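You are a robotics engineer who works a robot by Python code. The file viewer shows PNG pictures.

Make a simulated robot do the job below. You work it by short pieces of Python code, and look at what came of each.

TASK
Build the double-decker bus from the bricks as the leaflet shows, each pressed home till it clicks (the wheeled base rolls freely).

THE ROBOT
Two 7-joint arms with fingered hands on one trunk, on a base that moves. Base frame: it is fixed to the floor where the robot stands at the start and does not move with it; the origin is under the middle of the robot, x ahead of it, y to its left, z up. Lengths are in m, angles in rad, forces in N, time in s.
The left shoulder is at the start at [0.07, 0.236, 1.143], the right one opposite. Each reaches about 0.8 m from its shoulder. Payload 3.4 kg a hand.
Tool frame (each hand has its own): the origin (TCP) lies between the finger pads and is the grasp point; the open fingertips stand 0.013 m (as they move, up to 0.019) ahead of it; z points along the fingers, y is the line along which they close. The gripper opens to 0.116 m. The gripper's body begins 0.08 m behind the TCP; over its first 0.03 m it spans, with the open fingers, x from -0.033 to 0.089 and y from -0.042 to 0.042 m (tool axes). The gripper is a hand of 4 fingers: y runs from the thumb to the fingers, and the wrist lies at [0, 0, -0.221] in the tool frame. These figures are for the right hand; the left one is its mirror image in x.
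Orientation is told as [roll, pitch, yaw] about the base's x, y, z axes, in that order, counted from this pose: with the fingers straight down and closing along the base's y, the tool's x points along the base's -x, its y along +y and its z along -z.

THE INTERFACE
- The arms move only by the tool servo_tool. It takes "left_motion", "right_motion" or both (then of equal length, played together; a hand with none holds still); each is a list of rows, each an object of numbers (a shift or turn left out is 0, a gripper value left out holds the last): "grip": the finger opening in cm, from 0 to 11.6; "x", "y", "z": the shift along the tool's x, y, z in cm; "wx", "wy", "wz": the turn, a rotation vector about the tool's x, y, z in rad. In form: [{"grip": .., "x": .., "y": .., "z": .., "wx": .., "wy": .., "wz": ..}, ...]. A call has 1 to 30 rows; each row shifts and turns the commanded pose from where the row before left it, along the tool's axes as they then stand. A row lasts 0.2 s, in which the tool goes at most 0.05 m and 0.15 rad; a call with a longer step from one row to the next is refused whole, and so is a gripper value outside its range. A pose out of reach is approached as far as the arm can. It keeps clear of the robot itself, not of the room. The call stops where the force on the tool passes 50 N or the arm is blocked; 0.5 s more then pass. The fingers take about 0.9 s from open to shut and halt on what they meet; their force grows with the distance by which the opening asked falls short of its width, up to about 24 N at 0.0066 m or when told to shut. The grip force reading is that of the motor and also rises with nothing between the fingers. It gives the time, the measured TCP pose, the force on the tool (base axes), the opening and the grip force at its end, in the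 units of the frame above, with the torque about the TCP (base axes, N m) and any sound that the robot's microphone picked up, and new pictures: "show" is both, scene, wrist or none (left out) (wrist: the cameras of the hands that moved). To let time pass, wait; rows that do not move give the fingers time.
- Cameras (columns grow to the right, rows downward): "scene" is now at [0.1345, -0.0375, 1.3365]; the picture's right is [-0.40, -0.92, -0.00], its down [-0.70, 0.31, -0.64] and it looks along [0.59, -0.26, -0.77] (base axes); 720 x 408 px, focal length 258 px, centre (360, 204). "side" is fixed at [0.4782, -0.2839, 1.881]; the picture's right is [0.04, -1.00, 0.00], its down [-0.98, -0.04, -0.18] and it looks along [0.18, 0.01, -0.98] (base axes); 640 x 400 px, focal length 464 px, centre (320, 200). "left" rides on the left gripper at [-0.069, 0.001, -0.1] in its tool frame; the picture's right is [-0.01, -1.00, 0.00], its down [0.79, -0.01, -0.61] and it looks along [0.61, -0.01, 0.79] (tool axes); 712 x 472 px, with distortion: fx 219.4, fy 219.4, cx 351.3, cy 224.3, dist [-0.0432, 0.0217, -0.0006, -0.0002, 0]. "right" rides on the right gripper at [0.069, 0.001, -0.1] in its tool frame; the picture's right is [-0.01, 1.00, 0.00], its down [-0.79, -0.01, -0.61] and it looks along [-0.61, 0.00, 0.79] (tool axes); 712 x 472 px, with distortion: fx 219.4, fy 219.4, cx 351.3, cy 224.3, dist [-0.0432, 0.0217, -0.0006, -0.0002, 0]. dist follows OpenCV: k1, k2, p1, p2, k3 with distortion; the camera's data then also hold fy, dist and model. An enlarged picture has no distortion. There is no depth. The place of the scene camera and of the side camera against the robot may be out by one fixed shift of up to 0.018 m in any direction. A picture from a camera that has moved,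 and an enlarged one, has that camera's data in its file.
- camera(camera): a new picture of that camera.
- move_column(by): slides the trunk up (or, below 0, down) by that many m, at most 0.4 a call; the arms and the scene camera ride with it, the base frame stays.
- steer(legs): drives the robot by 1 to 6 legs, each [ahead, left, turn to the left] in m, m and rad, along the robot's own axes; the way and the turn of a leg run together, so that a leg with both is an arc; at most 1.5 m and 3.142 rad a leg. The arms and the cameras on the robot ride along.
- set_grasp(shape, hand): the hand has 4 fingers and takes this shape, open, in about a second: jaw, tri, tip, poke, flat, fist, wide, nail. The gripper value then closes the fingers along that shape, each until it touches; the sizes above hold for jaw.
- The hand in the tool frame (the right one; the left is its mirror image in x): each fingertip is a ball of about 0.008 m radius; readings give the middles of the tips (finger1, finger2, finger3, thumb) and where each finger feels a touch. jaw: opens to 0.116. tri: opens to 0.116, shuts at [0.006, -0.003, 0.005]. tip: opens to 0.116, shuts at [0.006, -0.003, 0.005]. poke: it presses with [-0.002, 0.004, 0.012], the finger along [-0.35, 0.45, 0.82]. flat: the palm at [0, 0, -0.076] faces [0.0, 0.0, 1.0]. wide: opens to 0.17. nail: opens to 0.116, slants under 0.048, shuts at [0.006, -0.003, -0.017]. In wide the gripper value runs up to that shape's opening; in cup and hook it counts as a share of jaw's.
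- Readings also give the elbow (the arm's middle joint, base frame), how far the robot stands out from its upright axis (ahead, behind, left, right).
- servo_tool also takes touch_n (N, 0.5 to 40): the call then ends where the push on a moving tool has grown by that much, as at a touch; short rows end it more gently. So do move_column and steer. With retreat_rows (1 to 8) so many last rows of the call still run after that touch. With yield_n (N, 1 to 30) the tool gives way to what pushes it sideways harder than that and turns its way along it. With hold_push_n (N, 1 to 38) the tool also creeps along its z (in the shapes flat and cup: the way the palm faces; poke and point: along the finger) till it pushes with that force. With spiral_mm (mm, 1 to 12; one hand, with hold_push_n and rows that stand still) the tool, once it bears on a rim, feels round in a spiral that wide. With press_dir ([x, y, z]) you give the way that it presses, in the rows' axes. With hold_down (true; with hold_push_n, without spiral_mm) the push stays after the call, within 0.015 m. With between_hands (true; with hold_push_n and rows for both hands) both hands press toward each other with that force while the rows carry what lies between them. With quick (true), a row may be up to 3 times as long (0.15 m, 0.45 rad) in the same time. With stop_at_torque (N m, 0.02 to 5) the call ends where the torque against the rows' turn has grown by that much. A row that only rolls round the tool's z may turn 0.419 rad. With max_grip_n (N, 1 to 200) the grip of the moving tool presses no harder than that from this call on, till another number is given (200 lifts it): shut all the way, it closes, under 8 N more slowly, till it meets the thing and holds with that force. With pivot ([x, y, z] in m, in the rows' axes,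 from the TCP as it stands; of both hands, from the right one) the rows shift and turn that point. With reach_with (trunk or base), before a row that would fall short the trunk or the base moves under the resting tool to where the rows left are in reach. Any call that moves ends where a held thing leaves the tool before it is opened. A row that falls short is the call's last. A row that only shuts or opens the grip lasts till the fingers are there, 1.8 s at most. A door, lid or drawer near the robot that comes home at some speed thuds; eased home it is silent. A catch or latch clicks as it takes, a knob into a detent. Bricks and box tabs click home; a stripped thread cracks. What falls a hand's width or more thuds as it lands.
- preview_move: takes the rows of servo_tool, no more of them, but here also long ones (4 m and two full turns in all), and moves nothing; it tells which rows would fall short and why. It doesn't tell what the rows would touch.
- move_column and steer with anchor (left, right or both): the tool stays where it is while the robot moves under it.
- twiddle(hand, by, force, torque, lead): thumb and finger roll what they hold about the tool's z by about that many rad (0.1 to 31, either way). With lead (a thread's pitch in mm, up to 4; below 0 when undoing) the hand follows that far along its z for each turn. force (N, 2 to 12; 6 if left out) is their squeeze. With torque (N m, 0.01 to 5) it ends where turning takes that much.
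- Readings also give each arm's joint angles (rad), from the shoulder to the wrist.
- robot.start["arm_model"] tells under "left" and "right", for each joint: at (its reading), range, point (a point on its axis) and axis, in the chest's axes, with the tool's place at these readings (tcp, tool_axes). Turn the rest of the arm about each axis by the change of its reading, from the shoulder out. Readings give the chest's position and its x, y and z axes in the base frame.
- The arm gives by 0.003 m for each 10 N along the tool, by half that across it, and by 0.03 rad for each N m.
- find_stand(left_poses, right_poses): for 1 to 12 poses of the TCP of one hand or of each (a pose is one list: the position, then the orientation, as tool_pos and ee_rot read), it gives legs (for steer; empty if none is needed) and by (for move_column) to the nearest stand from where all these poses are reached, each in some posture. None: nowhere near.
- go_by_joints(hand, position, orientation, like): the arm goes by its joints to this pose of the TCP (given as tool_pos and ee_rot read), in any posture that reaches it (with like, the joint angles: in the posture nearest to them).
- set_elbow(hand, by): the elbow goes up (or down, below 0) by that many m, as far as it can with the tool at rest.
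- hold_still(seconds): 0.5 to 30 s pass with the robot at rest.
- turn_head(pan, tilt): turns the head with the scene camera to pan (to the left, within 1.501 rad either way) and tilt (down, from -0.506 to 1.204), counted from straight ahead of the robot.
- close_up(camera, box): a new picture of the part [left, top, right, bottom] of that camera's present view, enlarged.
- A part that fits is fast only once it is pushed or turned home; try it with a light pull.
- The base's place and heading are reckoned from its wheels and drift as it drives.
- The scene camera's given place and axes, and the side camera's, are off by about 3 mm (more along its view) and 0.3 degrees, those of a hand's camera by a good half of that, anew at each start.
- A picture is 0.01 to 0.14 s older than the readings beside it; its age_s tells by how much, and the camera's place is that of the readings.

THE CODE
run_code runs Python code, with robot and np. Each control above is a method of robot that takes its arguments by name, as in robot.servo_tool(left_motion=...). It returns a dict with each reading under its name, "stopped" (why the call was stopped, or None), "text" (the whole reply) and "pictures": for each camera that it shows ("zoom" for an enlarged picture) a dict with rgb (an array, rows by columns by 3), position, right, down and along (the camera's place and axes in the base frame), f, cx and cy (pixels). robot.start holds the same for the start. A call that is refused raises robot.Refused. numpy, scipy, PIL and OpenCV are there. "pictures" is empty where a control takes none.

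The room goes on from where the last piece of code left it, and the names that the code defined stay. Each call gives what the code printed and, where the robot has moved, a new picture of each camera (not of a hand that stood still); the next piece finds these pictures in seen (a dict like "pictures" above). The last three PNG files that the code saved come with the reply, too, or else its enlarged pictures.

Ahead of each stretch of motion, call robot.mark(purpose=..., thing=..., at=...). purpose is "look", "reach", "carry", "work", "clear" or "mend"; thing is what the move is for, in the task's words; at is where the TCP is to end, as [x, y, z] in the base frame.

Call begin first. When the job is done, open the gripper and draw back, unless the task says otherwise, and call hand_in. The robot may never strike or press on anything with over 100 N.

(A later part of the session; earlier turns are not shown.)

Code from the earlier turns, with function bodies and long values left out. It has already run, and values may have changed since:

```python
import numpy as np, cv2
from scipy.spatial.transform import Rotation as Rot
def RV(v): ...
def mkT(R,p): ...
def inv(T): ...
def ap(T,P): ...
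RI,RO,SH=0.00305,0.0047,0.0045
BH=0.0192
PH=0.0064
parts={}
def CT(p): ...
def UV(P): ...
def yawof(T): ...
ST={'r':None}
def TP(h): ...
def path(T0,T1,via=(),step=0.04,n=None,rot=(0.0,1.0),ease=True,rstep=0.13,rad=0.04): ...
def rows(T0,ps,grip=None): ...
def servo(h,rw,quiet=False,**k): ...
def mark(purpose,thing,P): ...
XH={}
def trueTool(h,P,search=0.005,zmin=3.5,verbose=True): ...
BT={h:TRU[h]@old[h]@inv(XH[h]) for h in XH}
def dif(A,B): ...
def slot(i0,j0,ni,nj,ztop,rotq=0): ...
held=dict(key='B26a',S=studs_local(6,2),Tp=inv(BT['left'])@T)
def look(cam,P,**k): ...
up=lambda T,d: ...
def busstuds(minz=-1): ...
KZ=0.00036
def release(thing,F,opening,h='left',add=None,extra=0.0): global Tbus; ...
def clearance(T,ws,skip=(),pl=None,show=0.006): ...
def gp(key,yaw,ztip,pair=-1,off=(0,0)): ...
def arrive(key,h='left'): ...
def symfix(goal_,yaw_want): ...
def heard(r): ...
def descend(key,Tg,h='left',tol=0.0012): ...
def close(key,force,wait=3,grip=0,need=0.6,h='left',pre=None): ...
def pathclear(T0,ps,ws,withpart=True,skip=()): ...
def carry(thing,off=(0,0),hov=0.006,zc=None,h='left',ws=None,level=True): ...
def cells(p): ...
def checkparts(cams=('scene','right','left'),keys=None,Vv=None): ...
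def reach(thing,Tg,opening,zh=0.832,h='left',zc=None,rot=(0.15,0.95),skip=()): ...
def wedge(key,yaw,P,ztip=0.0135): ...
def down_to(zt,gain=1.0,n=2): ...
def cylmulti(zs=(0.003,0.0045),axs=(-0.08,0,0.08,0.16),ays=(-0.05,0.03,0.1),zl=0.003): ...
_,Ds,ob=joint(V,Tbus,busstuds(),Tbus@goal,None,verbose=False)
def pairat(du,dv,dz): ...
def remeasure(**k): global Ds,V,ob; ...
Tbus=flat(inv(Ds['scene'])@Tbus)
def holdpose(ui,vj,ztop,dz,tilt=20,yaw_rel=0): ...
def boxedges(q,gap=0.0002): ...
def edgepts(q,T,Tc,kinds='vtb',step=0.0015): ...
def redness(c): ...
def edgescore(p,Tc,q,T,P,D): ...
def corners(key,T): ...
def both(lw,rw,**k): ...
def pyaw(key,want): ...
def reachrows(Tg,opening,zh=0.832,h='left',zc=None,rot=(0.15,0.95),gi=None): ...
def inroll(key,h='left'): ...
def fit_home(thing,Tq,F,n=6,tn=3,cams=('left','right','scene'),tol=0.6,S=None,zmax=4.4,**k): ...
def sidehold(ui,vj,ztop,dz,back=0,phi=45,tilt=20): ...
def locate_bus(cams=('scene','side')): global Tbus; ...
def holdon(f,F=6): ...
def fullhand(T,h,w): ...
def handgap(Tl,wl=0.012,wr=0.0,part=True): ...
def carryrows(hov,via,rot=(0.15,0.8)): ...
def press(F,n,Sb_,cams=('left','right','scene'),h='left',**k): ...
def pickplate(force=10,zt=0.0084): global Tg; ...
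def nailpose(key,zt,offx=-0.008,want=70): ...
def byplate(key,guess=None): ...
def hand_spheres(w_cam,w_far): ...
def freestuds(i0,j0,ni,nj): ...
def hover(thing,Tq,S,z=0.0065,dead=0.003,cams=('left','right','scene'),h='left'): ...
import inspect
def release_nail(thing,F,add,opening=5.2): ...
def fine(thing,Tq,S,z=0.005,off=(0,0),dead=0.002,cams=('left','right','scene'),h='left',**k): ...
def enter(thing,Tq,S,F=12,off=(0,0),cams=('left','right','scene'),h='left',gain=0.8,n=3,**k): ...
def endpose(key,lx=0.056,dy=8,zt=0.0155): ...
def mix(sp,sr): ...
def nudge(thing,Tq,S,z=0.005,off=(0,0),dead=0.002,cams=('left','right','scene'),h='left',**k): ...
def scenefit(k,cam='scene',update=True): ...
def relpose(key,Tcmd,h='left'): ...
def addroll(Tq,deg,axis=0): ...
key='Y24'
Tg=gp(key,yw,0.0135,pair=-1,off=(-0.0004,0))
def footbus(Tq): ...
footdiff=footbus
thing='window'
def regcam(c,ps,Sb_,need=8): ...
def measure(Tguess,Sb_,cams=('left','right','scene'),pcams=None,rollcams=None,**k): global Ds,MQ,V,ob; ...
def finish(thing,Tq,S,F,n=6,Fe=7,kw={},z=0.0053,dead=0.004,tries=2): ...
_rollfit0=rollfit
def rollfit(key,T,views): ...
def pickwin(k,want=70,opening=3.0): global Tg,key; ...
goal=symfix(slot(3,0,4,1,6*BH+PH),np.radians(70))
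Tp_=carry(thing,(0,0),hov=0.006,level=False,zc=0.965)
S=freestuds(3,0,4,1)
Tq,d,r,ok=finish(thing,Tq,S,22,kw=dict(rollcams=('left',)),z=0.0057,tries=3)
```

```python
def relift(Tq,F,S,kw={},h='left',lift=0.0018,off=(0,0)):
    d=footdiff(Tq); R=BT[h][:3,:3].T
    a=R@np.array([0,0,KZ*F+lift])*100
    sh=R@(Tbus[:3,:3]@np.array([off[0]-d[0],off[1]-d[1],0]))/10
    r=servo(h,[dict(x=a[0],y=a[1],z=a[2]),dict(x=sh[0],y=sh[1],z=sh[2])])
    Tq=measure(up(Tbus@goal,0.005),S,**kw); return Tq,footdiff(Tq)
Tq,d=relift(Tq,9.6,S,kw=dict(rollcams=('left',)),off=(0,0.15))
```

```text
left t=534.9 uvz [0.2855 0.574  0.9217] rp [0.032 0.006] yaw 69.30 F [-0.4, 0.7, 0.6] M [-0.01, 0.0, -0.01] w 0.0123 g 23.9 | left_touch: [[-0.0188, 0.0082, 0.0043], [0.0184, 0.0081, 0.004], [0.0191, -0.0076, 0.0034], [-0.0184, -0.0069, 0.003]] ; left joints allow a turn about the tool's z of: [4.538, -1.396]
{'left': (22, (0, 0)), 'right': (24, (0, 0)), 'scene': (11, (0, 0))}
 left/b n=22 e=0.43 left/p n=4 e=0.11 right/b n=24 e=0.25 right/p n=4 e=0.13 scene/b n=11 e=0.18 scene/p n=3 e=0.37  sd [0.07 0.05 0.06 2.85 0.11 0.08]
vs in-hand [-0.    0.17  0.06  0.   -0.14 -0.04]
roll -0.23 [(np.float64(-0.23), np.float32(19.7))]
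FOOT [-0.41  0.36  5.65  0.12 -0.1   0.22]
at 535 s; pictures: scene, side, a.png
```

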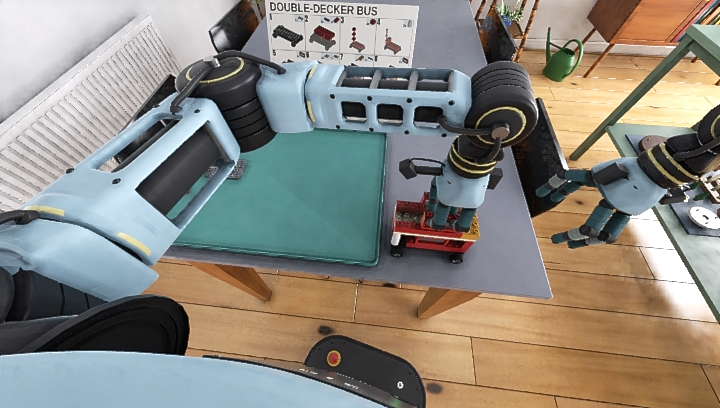

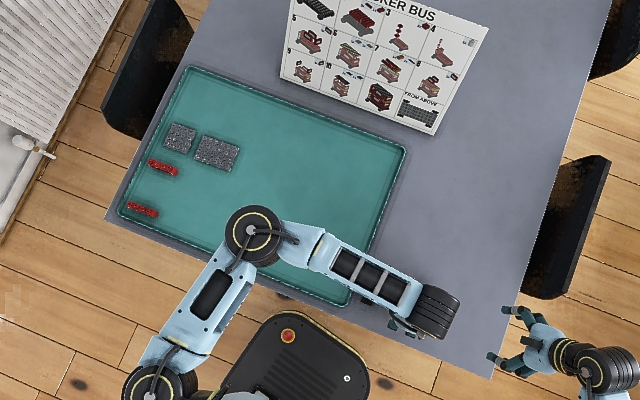

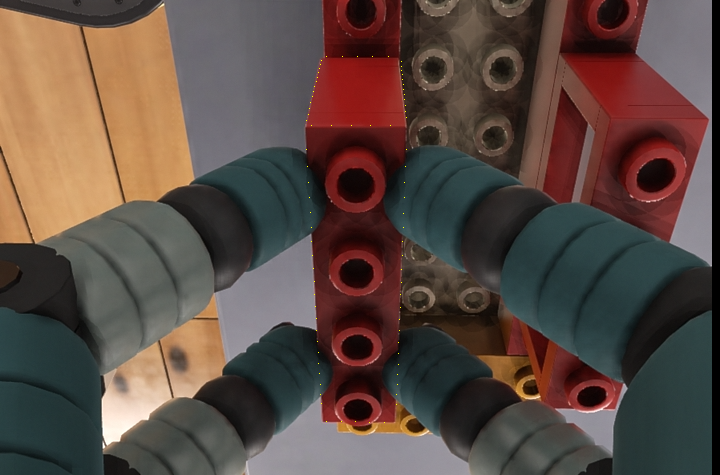

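```python
def enter(thing,Tq,S,F=None,off=(0,0),cams=('left','right','scene'),h='left',gain=0.8,n=3,zend=0.0019,**k):
    d=footdiff(Tq); R=BT[h][:3,:3].T; z1=min(d[2],5.0)
    sh=R@(Tbus[:3,:3]@np.array([(off[0]*1000-d[0])*gain,(off[1]*1000-d[1])*gain,z1-d[2]]))/10
    wz=R@np.array([0,0,-np.radians(d[5])*gain]); dn=R@np.array([0,0,-(z1-zend*1000)/3])/10
    r=servo(h,[dict(x=sh[0],y=sh[1],z=sh[2],wx=wz[0],wy=wz[1],wz=wz[2])]+[dict(x=dn[0],y=dn[1],z=dn[2])]*3)
    Tq=measure(up(Tbus@goal,0.003),S,cams=cams,**k); return Tq,footdiff(Tq),r
Tq,d,r=enter(thing,Tq,S,gain=0.7,rollcams=('left',))
if d[2]<3.6:
    Tq,d,r=press(22,6,S,rollcams=('left',)); print(heard(r))
```

```text
left t=536.0 uvz [0.2858 0.5747 0.9178] rp [0.031 0.006] yaw 69.36 F [-0.2, 0.4, 1.7] M [0.02, -0.02, -0.05] w 0.0123 g 23.7 | left_touch: [[-0.0192, 0.0085, 0.0038], [0.0193, 0.0083, 0.0036], [0.0193, -0.0077, 0.0036], [-0.019, -0.0071, 0.0035]] ; left joints allow a turn about the tool's z of: [4.538, -1.396]
{'left': (22, (0, 0)), 'right': (24, (0, 0)), 'scene': (10, (0, 0))}
 left/b n=22 e=0.32 left/p n=4 e=0.15 right/b n=24 e=0.29 right/p n=4 e=0.15 scene/b n=10 e=0.16 scene/p n=3 e=0.29  sd [0.07 0.05 0.06 2.85 0.11 0.09]
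vs in-hand [-0.03  0.17  0.11 -0.   -0.11 -0.11]
roll 0.11 [(np.float64(0.11), np.float32(19.9))]
FOOT [-0.05  0.52  3.59  0.46 -0.08  0.13]
left t=537.5 uvz [0.2873 0.5744 0.9138] rp [0.025 0.012] yaw 69.36 F [-0.2, 0.8, 21.1] M [-0.02, 0.0, -0.01] w 0.0135 g 24.1 | left_touch: [[-0.0197, 0.0082, 0.0046], [0.0192, 0.0074, 0.0033], [0.0186, -0.0078, 0.0043], [-0.0183, -0.0062, 0.0034]] ; left joints allow a turn about the tool's z of: [4.538, -1.396] ; heard: click
{'left': (22, (0, 0)), 'right': (24, (0, 0)), 'scene': (11, (0, 0))}
 left/b n=22 e=0.43 left/p n=4 e=0.13 right/b n=24 e=0.26 right/p n=4 e=0.14 scene/b n=11 e=0.13 scene/p n=3 e=0.14  sd [0.06 0.04 0.05 2.85 0.11 0.08]
vs in-hand [ 0.22 -0.05  1.39 -0.    0.1  -0.09]
roll 0.69 [(np.float64(0.69), np.float32(20.4))]
FOOT [ 0.06  0.47 -0.04  1.04 -0.11  0.09]
['heard: click']
at 538 s; pictures: scene, left, side, a.png
```

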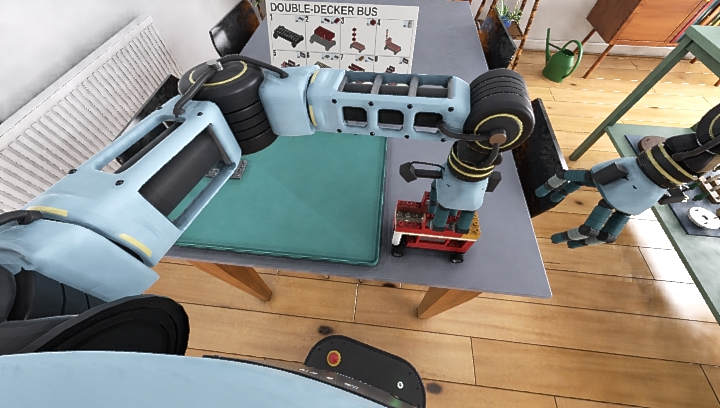

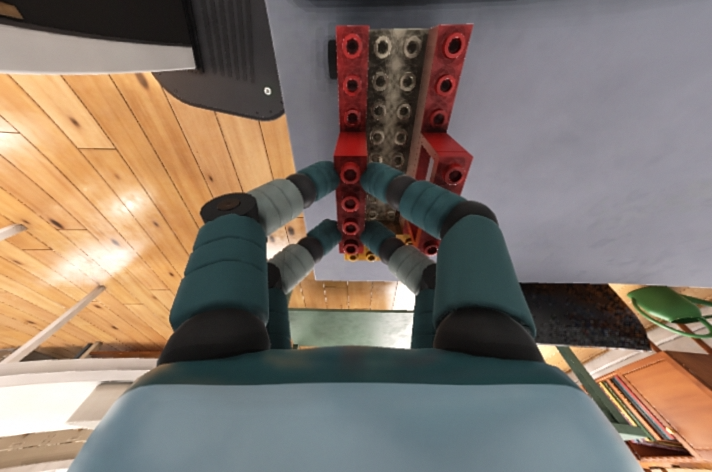

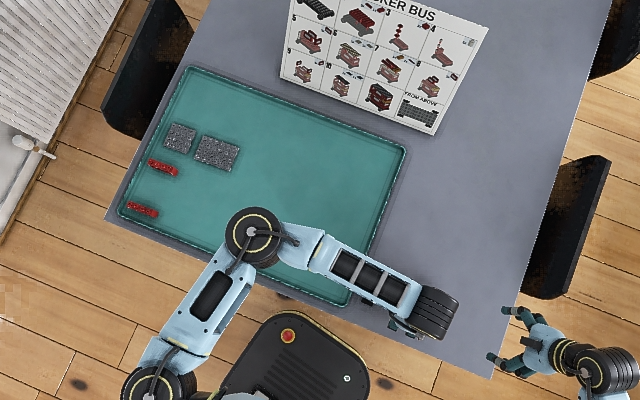

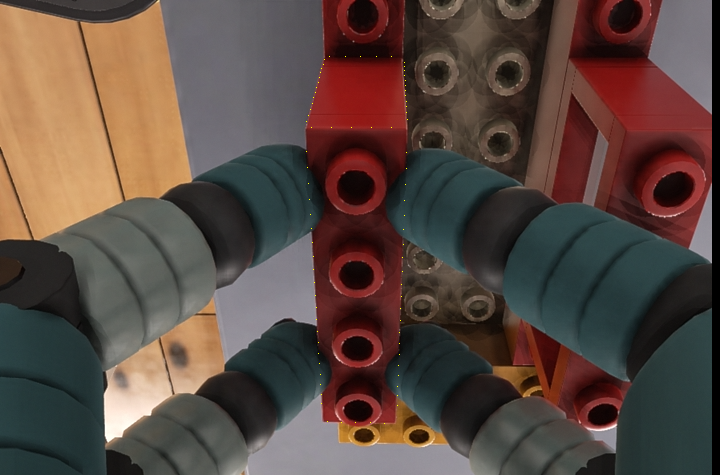

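```python
Vsave=[]
p=look('left',ap(inv(Ds['left']),corners(held['key'],Tq)),tiles=False)[0]; Vsave=(key,Tq.copy(),[(p,Ds['left']@CT(p))],Tbus@goal)
ok=release(thing,21.1,2.4,add=('W4',3,0,4,1,4*BH+PH,6*BH+PH))
```

```text
left t=539.2 uvz [0.2863 0.5744 0.913 ] rp [0.03  0.008] yaw 69.41 F [-0.5, -1.0, 0.0] M [0.0, -0.02, -0.04] w 0.024 g 0.0 | left joints allow a turn about the tool's z of: [4.538, -1.396]
[[-0.019, 0.0204, 0.0042], [0.0189, 0.0199, 0.0041], [0.0193, -0.0193, 0.0042], [-0.0182, -0.0197, 0.0043]]
free
at 539 s; pictures: scene, left, side, 2977_zoom.png
```

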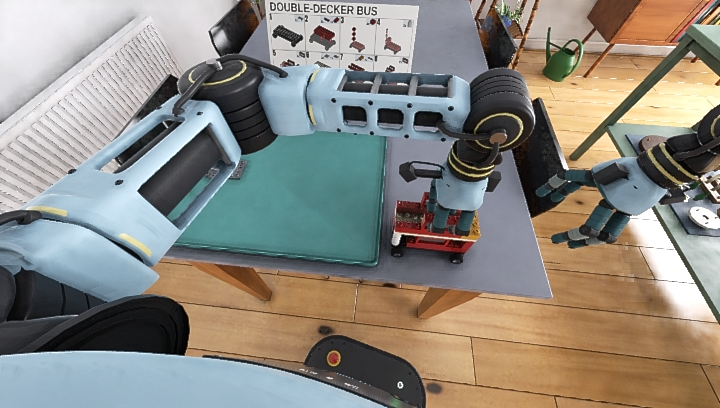

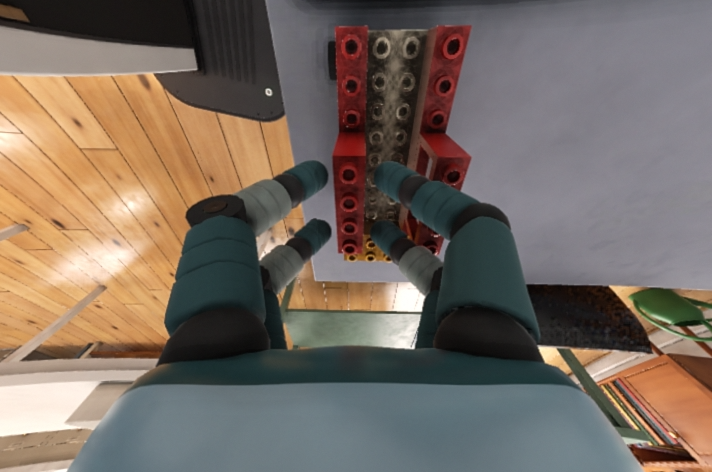

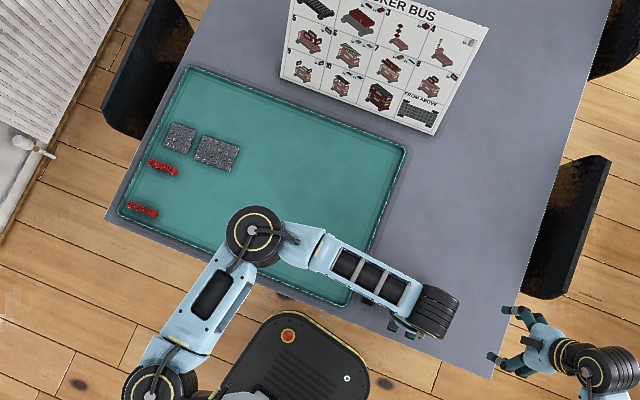

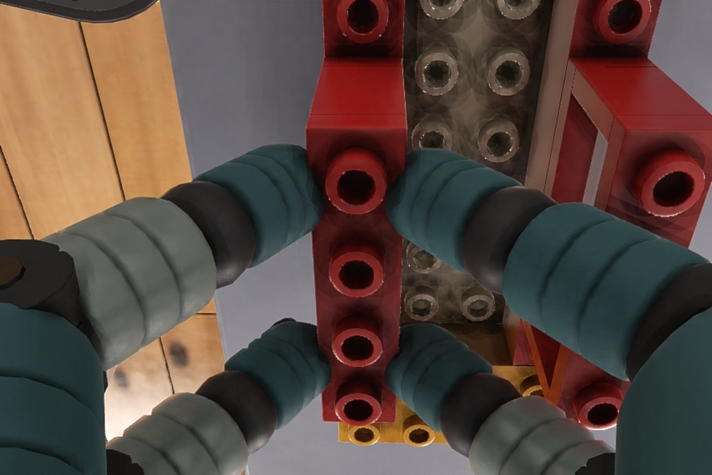

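```python
k_,T_,vw,Tgo=Vsave
a=Rot.from_matrix(T_[:3,:3].T@Tgo[:3,:3]).as_rotvec()[0]; T_=T_@mkT(RV([a,0,0]),[0,0,0])
print(dif(Tgo,T_))
q0=dict(parts[k_])
for m in (1.0,1.01,1.02,1.03,1.04,1.05,1.06):
    parts['_t']=dict(q0,m=m); print(m,end=' '); _rollfit0('_t',T_,vw,save=None)
del parts['_t']
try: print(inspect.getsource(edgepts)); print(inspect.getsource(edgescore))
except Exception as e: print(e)
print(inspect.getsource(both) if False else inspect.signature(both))
ZY=4*BH+PH+SH
def fronthold(dz,ui=0.056,tilt=20):
    R=Tbus[:3,:3]@RV([0,np.radians(tilt),0])@np.diag([1,-1,-1.])
    return mkT(R,ap(Tbus,[ui,0,ZY+0.008+dz])-R@[-0.019,0,0.005])
print(dif(BT['right'],fronthold(0.016)), UV(fronthold(0.016)[:3,3]), UV(BT['right'][:3,3]))
```

```text
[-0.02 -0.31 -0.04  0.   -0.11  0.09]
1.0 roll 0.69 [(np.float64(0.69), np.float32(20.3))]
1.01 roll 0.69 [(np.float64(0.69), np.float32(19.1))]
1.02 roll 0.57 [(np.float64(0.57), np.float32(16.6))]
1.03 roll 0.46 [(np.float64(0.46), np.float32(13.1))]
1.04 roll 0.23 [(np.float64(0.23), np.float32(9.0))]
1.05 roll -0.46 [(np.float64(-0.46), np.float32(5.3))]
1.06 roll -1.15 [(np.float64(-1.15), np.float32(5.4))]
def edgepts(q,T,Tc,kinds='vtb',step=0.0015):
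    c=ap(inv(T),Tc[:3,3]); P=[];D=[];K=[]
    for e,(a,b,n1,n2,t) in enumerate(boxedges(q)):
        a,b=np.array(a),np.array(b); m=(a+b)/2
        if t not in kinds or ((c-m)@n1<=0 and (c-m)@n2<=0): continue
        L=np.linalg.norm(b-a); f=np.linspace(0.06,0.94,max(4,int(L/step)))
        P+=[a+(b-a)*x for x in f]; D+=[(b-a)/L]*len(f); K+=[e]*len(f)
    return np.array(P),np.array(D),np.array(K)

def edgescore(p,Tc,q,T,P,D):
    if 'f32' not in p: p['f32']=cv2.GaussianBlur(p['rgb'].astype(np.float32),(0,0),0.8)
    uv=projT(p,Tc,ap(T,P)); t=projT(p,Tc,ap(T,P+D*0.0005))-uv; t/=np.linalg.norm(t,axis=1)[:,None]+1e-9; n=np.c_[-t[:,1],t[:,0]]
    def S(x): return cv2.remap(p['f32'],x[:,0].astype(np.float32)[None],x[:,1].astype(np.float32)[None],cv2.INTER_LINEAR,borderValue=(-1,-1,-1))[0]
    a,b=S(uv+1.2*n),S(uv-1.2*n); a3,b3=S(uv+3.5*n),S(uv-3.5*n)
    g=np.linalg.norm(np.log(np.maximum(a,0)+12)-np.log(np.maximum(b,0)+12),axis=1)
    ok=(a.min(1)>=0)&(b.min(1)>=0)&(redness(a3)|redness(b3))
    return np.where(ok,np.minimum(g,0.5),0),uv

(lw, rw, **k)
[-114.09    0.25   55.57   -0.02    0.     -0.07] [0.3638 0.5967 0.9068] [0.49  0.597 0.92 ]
at 539 s; pictures: none, as the robot has not moved
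```

```python
rollfit=_rollfit0
def reachwin(k,rw=None,want=70,opening=3.0,**kw):
    global key,Tg
    key=k
    Tg=gp(key,pyaw(key,np.radians(want)),0.0352,pair=0)
    c=clearance(Tg,[(0.032,0.032),(0.008,0.008)],skip=[key]); print(c); assert min(list(c.values())+[9])>2
    lw,T1,c=reachrows(Tg,opening,**kw); assert c>0.002
    if abs(ST['r']['left_gripper_width']*100-opening)<0.35: lw=[{k_:v for k_,v in x.items() if k_!='grip'} for x in lw]
    return lw,T1
def takewin(want=70):
    global Tg
    Tg=gp(key,pyaw(key,np.radians(want)),0.0352,pair=0)
    d=descend(key,Tg); assert np.abs(d[:3]).max()<3 and np.abs(d[3:]).max()<1.5
    pre=Tg if np.abs(d[:3]).max()>0.9 else None
    r=close(key,24,wait=3,grip=0.2,pre=pre)
    inroll(key)
lw,T1=reachwin('W3')
Hr=fronthold(0.018)
pr=path(BT['right'],Hr,n=9)
rw=[{}]*(len(lw)-9)+rows(BT['right'],pr,{0:0}); print(len(lw),len(rw))
print(robot.preview_move(left_motion=lw,right_motion=rw)['text'])
mark('reach','window',Tg[:3,3])
r=both(lw,rw,max_grip_n=12); BT['left']=T1; BT['right']=Hr; print(r['stopped'],r['right_fingertips'])
print(arrive(key))
T=trueTool('right',ap(Tbus,busstuds())); print(dif(Hr,T))
```

```text
{}
path 18 [(np.float64(14.5), '@W4', 0, 8), (np.float64(18.5), 'W3', 11, 12)]
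18 18
every row is in reach
left fingertips at the last pose, as now bent (base frame): [[0.629, 0.17, 0.828], [0.617, 0.133, 0.827], [0.654, 0.121, 0.828], [0.666, 0.157, 0.828]]
right fingertips at the last pose, as now bent (base frame): [[0.391, -0.55, 0.897], [0.403, -0.516, 0.909], [0.494, -0.547, 0.908], [0.482, -0.581, 0.895]]
t 544.2 None L [-0.1, -0.3, 0.1] 0.0316 R [0.3, 0.2, -0.7] 0.0 []
None [[0.0188, 0.0079, 0.0053], [-0.0184, 0.0078, 0.0051], [-0.0193, -0.0045, 0.0048], [0.0182, -0.0046, 0.0052]]
left pnp [-0.0011 -0.0007  0.0006 -0.0003  0.0001 -0.0005] 4 0.036
arrive [ 1.39 -1.8   1.06 -0.24 -0.03  0.49]
refit W3 4 0.05 [ 0.01  0.03  0.03 -0.   -0.   -0.  ]
bus scene 26 0.15 peak 14.5/11.2 [0.2889 0.5969 0.7977] [ 0.71  0.33  0.77  0.22 -0.06  0.02]
bus side 29 0.16 peak 12.4/10.7 [0.2889 0.5968 0.7984] [ 0.68  0.22  1.53  0.09 -0.09 -0.01]
True
right pnp [-0.0012  0.0011  0.     -0.0007 -0.0005  0.0006] 16 0.171
[ 0.77 -1.73  2.04 -0.52 -0.07 -0.49]
at 544 s; pictures: scene, right, left, side, 2988_zoom.png, 2990_zoom.png, 2992_zoom.png
```

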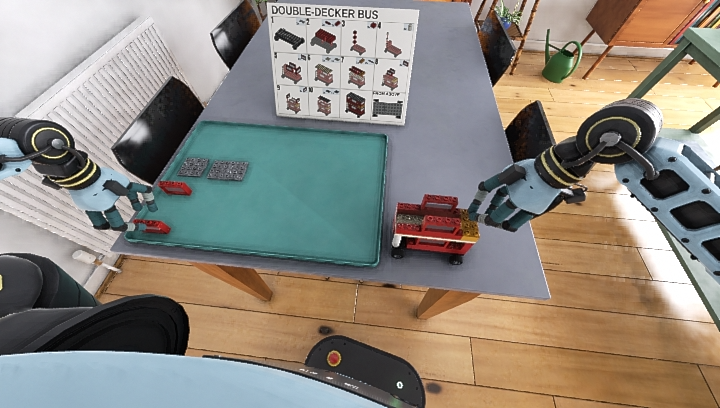

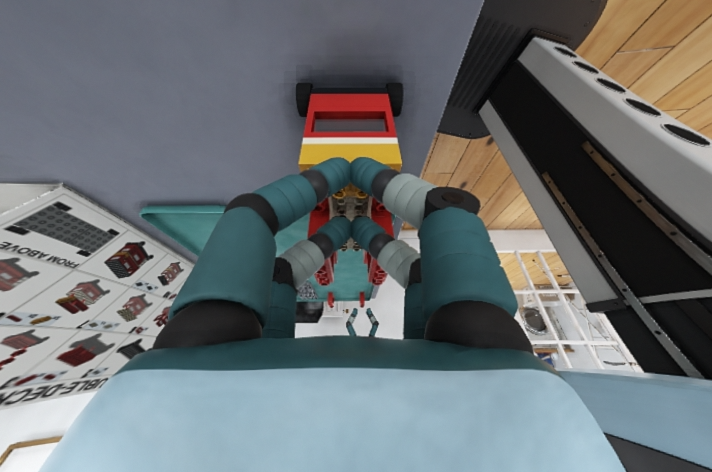

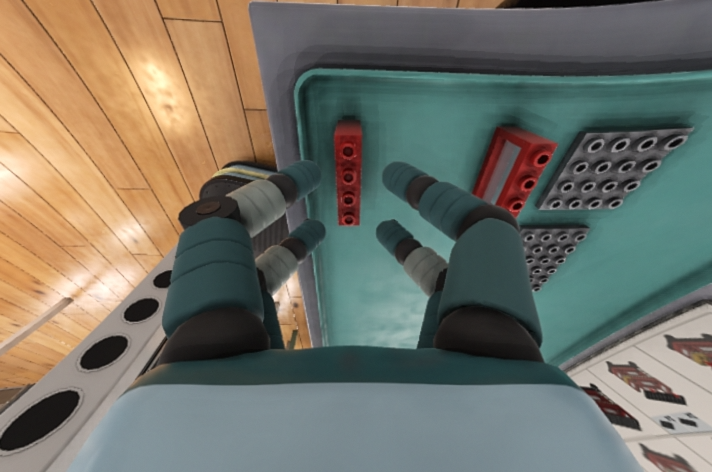

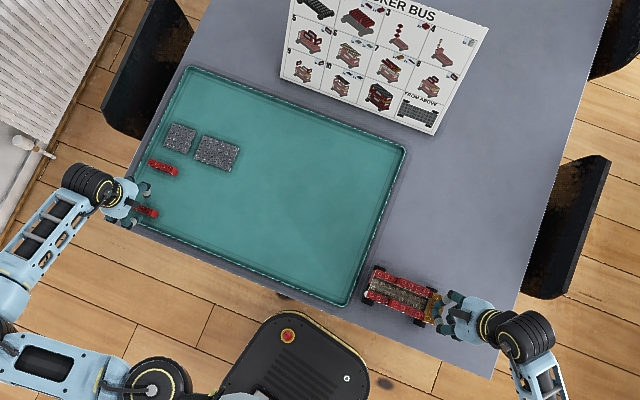

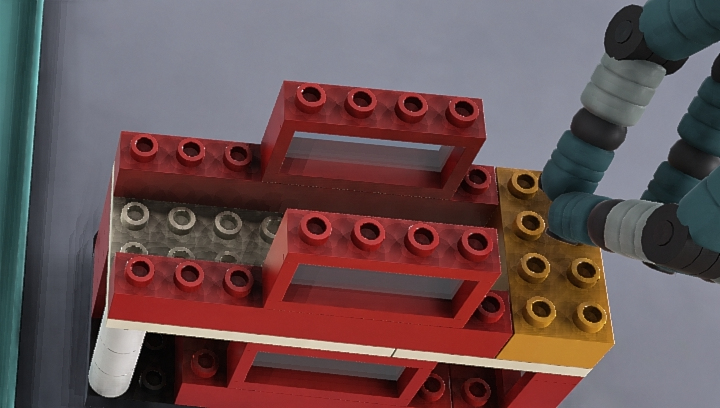

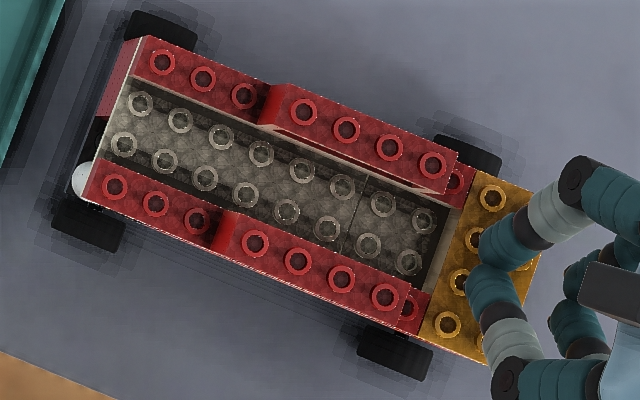

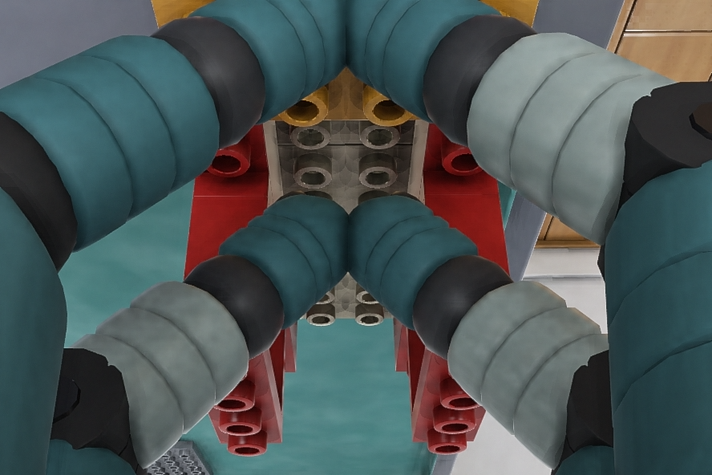

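```python
BT['right']=T
takewin()
goal=symfix(slot(0,0,1,4,6*BH+PH,rotq=1),np.radians(-20))
via=lambda a,b:[[a[0],a[1],0.89],(a+(b-a)*0.7)*[1,1,0]+[0,0,0.95],[b[0],b[1],b[2]+0.025]]
ps,Th,Tp_=carryrows(0.007,via)
print(np.degrees(yawof(Th)),UV(Th[:3,3]))
Thome=Tbus@goal@inv(held['Tp'])
print(pathclear(Th,[Thome],(0.008,0.008),withpart=False),pathclear(Thome,[up(Thome,0.001)],(0.026,0.026),withpart=False))
print(robot.preview_move(left_motion=rows(BT['left'],ps))['text'])
```

```text
left t=545.3 uvz [-0.3579  0.5531  0.808 ] rp [-0.002  0.   ] yaw 71.93 F [-0.6, -0.1, 0.3] M [0.04, 0.01, -0.02] w 0.0316 g 0.1 | left joints allow a turn about the tool's z of: [2.967, -2.967]
down [ 0.72 -0.13 -2.04  0.05  0.04 -0.03]
left t=547.4 uvz [-0.3574  0.555   0.8051] rp [-0.002  0.   ] yaw 71.93 F [0.4, -0.4, 0.0] M [-0.01, 0.0, 0.02] w 0.0148 g 24.4 | left_touch: [[-0.0189, 0.0076, 0.0045], [0.0179, 0.0073, 0.0043], [0.019, -0.0078, 0.0047], [-0.0183, -0.008, 0.0029]] ; left joints allow a turn about the tool's z of: [2.967, -2.967]
[[-0.0184, 0.0135, 0.0036], [0.0188, 0.0118, 0.0035], [0.0188, -0.0133, 0.0038], [-0.0188, -0.0123, 0.0029]]
inhand 4 0.02 [ 0.28  0.18  1.99 -0.    0.82  0.97]
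in tool [ 0.0003 -0.0002 -0.0047]
roll 0.57 [(np.float64(0.57), np.float32(18.5))]
in tool [ 0.2771 -0.1801 -4.7171] axis [ 0.0145  0.0099 -0.9998]
20 clear (np.float64(0.007738862965578303), '@La', 19, 20) hands (np.float64(77.7), array([0.258, 0.616, 0.96 ]))
-20.851844626737872 [0.2167 0.597  0.9253]
(np.float64(0.011181431617602188), '@W2', 0, 1) (np.float64(0.005349998149049561), '@W2', 0, 1)
every row is in reach
left fingertips at the last pose, as now bent (base frame): [[0.514, -0.401, 0.921], [0.478, -0.389, 0.921], [0.469, -0.412, 0.921], [0.504, -0.424, 0.922]]
at 547 s; pictures: scene, left, side, a.png
```

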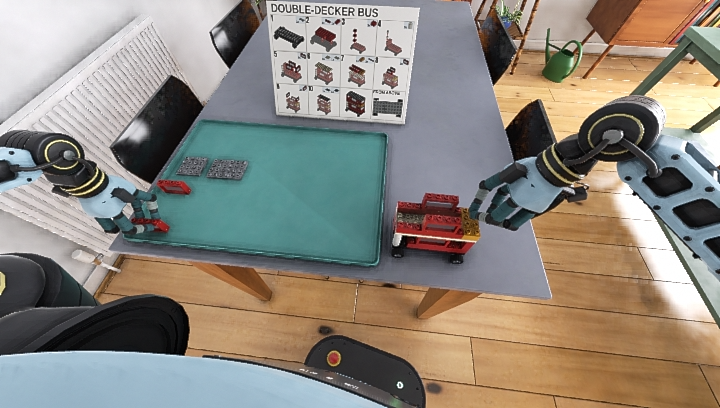

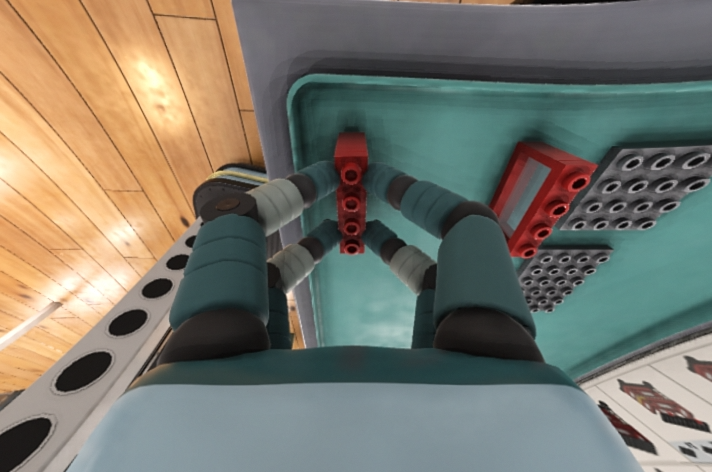

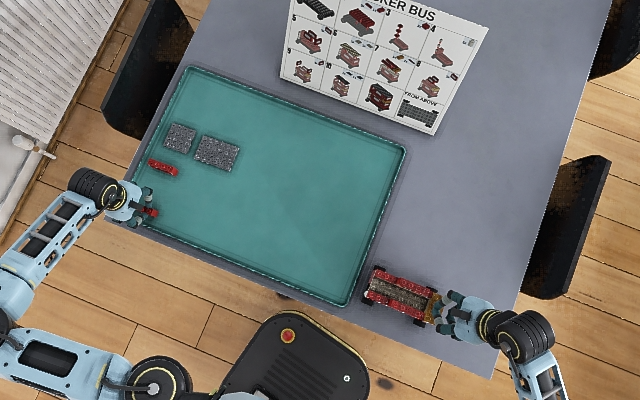

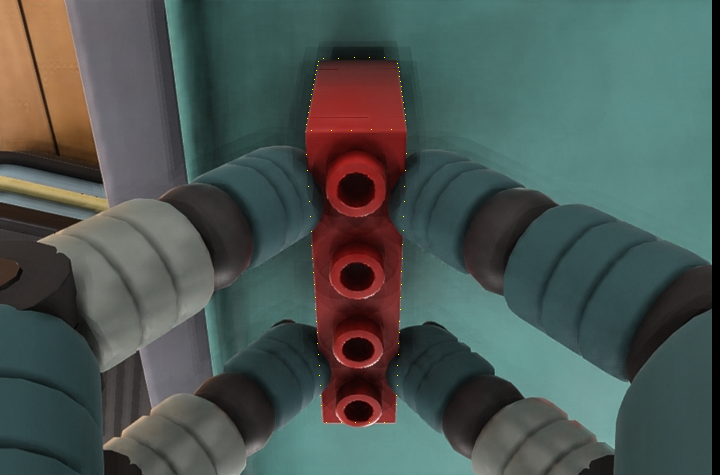

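```python
thing='rear window'
mark('carry',thing,Thome[:3,3])
r=servo('left',rows(BT['left'],ps)); BT['left']=Th; assert not r['stopped']
T=trueTool('right',ap(Tbus,freestuds(0,0,1,4))); print(dif(fronthold(0.018),T)); 
assert np.abs(dif(fronthold(0.018),T)[:3]).max()<6
BT['right']=T
r=holdon(fronthold,F=6)
S=freestuds(0,0,1,4)
Tq=measure(Tp_,S,cams=('left','scene')); d=footdiff(Tq)
```

```text
left t=552.9 uvz [0.2148 0.5978 0.9229] rp [0.01  0.011] yaw -20.77 F [0.7, 1.2, -0.6] M [0.0, 0.03, -0.03] w 0.0146 g 24.1 | left_touch: [[-0.0188, 0.008, 0.0037], [0.0193, 0.0071, 0.0042], [0.0189, -0.0079, 0.0035], [-0.0175, -0.0082, 0.0028]] ; left joints allow a turn about the tool's z of: [2.967, -2.967]
right pnp [-0.0013  0.0021  0.0007  0.0001  0.0001 -0.0027] 11 0.236
[ 1.17 -1.24  2.62 -0.47 -0.12 -0.43]
False [0.0, -0.2, -0.5]
Traceback (most recent call last):
  File "code258", line 7, in <module>
    r=holdon(fronthold,F=6)
  File "code154", line 13, in holdon
    assert r['stopped']
           ~^^^^^^^^^^^
AssertionError
at 556 s; pictures: scene, right, left, side, 3006_zoom.png
```

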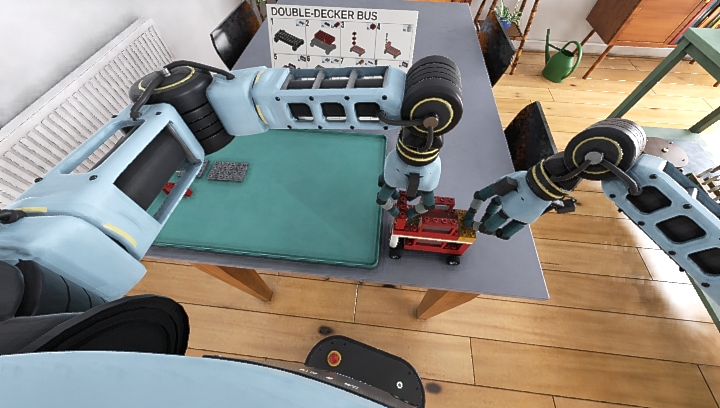

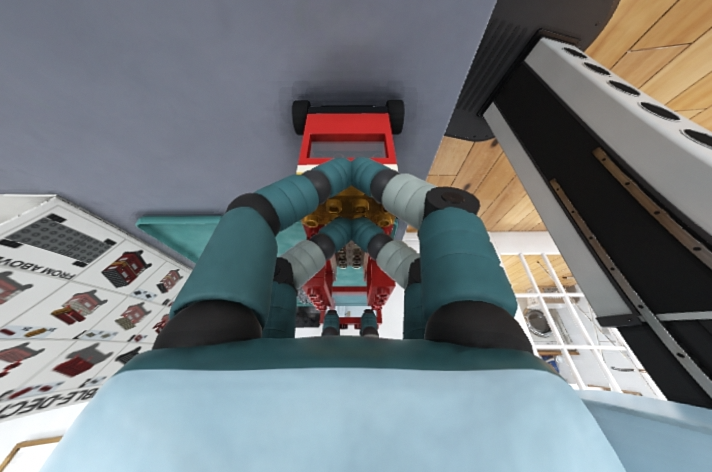

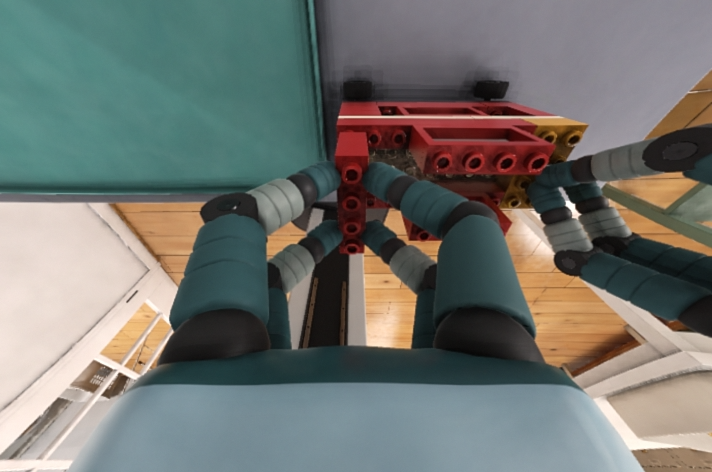

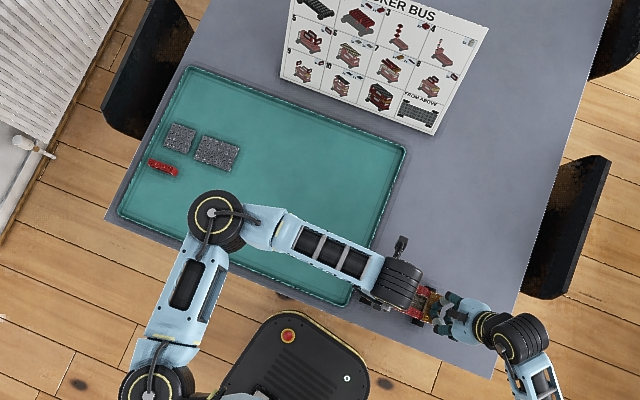

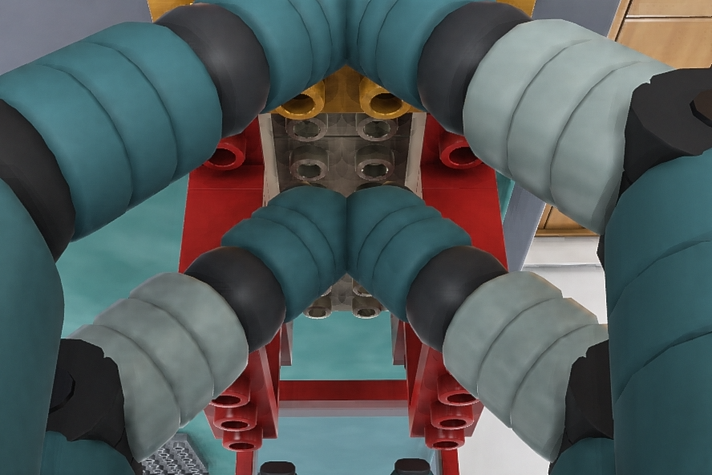

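```python
r=ST['r']; print({k:r[k] for k in r if k.startswith('right') and ('touch' in k or 'force' in k or 'tips' in k)})
Tb0=Tbus.copy(); print(locate_bus(('scene',))); print(dif(Tb0,Tbus))
S=freestuds(0,0,1,4)
P=ap(Tbus,S)
for c in ('left','right'):
    ps_=look(c,P); b=regcam(c,ps_,S,need=99); Tt=b[1]@CT(ps_[0])@inv(XH[c]); print(c,b[0],b[2],'tool in bus',(inv(Tbus)@Tt)[:3,3]*1000)
    if c=='right': print('tips in bus',(ap(inv(Tbus)@Tt,np.array(r['right_fingertips']))*1000).round(1), ZY)
```

```text
{'right_ft_force': [0.0, -0.2, -0.5], 'right_grasp_force': 12.2, 'right_fingertips': [[0.0187, 0.0068, 0.0037], [-0.0187, 0.0068, 0.0034], [-0.0198, -0.0033, 0.004], [0.0191, -0.0032, 0.0044]]}
bus scene 18 0.21 peak 7.4/5.9 [0.2845 0.5968 0.798 ] [-4.38 -0.11  1.1   0.3  -0.01  0.04]
True
[-4.38 -0.11  0.    0.    0.    0.04]
left 14 (0, 0) tool in bus [-69.4247  -1.2767 127.9578]
right 16 (0, 0) tool in bus [79.6969 -0.8305 88.3296]
tips in bus [[96.  -7.6 78.4]
 [61.  -7.7 91.6]
 [59.7  2.4 91.4]
 [96.1  2.4 77.6]] 0.0877
at 556 s; pictures: 3012_zoom.png, 3013_zoom.png, 3015_zoom.png
```

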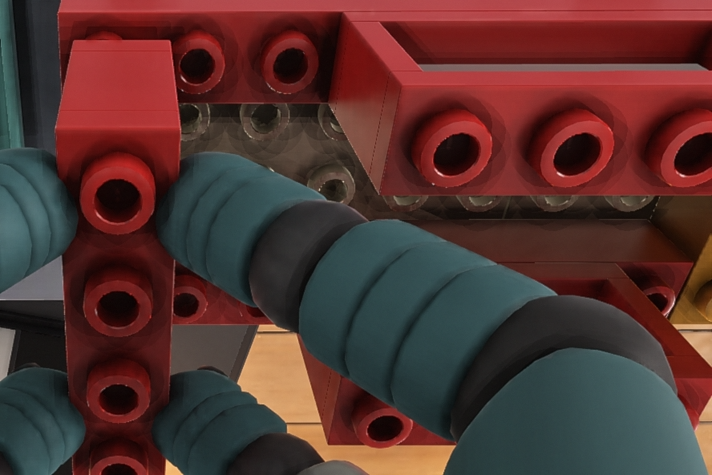

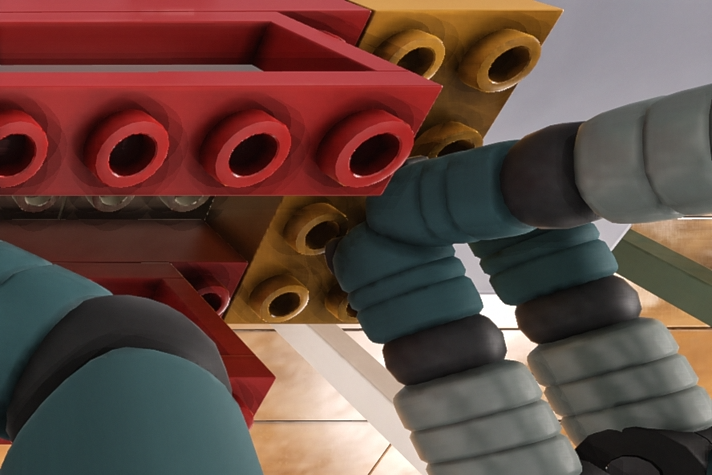

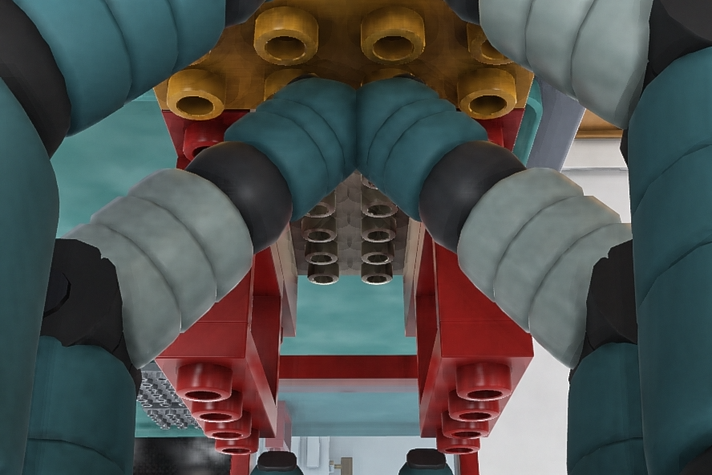

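```python
pd=(TP('right')[:3,:3].T@[0,0,-1.]).tolist()
mark('work','wheeled base',fronthold(-0.007)[:3,3])
r=servo('right',[{}]*4,hold_push_n=6,hold_down=True,press_dir=pd)
Tb0=Tbus.copy(); print(locate_bus(('scene',))); print(dif(Tb0,Tbus))
Tq=measure(Tp_,S,cams=('left','scene','right'),pcams=('left','scene'),rollcams=('left','scene')); d=footdiff(Tq)
```

```text
right t=557.0 uvz [0.3646 0.5967 0.8843] rp [-0.001 -0.358] yaw 70.33 F [-1.7, 0.4, 5.7] M [0.17, 0.05, 0.04] w 0.0 g 12.1 | right joints allow a turn about the tool's z of: [2.269, -3.665]
bus scene 16 0.2 peak 7.1/5.4 [0.2811 0.5965 0.7985] [-3.44 -0.28  1.55  0.31  0.04  0.01]
True
[-3.44 -0.28  0.    0.    0.    0.01]
{'left': (14, (0, 0)), 'scene': (16, (0, 0)), 'right': (17, (0, 0))}
 left/b n=13 e=0.63 left/p n=4 e=0.21 scene/b n=16 e=0.28 scene/p n=4 e=0.23  sd [0.08 0.04 0.12 2.85 0.16 0.07]
vs in-hand [-0.18  0.09 -0.03 -0.   -0.32 -0.47]
roll 0.34 [(np.float64(0.46), np.float32(18.0)), (np.float64(0.23), np.float32(16.7))]
FOOT [ 6.22 -2.   11.29 -0.09 -0.34 -0.27]
at 557 s; pictures: scene, side, a.png
```

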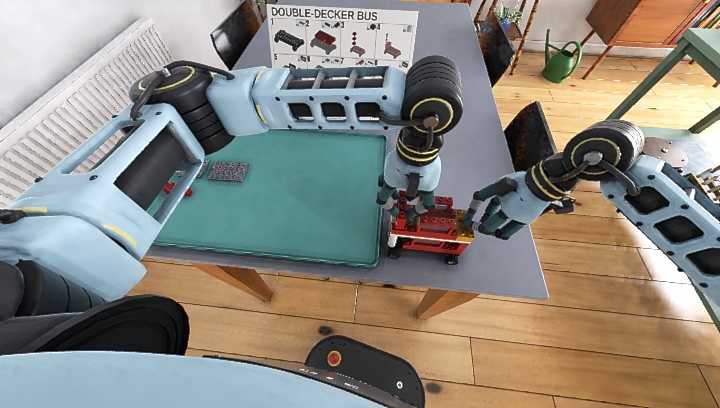

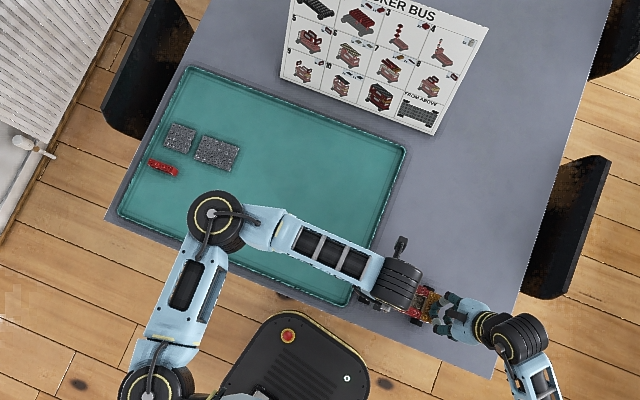

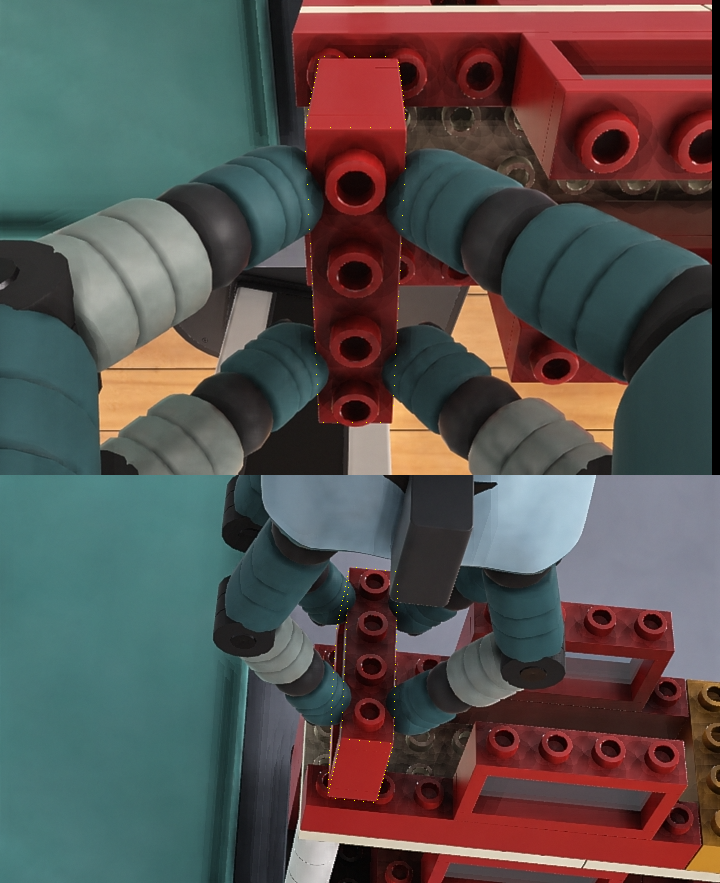

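```python
KW=dict(cams=('left','scene','right'),pcams=('left','scene'),rollcams=('left','scene'))
Tq,d=fine(thing,Tq,S,z=0.0058,dead=0.004,**KW)
```

```text
[0.7, 0.2, -0.4] None
{'left': (15, (0, 0)), 'scene': (20, (0, 0)), 'right': (17, (0, 0))}
 left/b n=13 e=0.36 left/p n=4 e=0.15 scene/b n=20 e=0.29 scene/p n=4 e=0.20  sd [0.07 0.05 0.1  2.85 0.18 0.09]
vs in-hand [ 0.03  0.03 -0.04 -0.    0.03  0.01]
roll 0.69 [(np.float64(0.34), np.float32(19.6)), (np.float64(1.03), np.float32(18.1))]
FOOT [ 0.15  0.21  5.52  0.05 -0.69 -0.3 ]
at 558 s; pictures: scene, left, side, a.png
```

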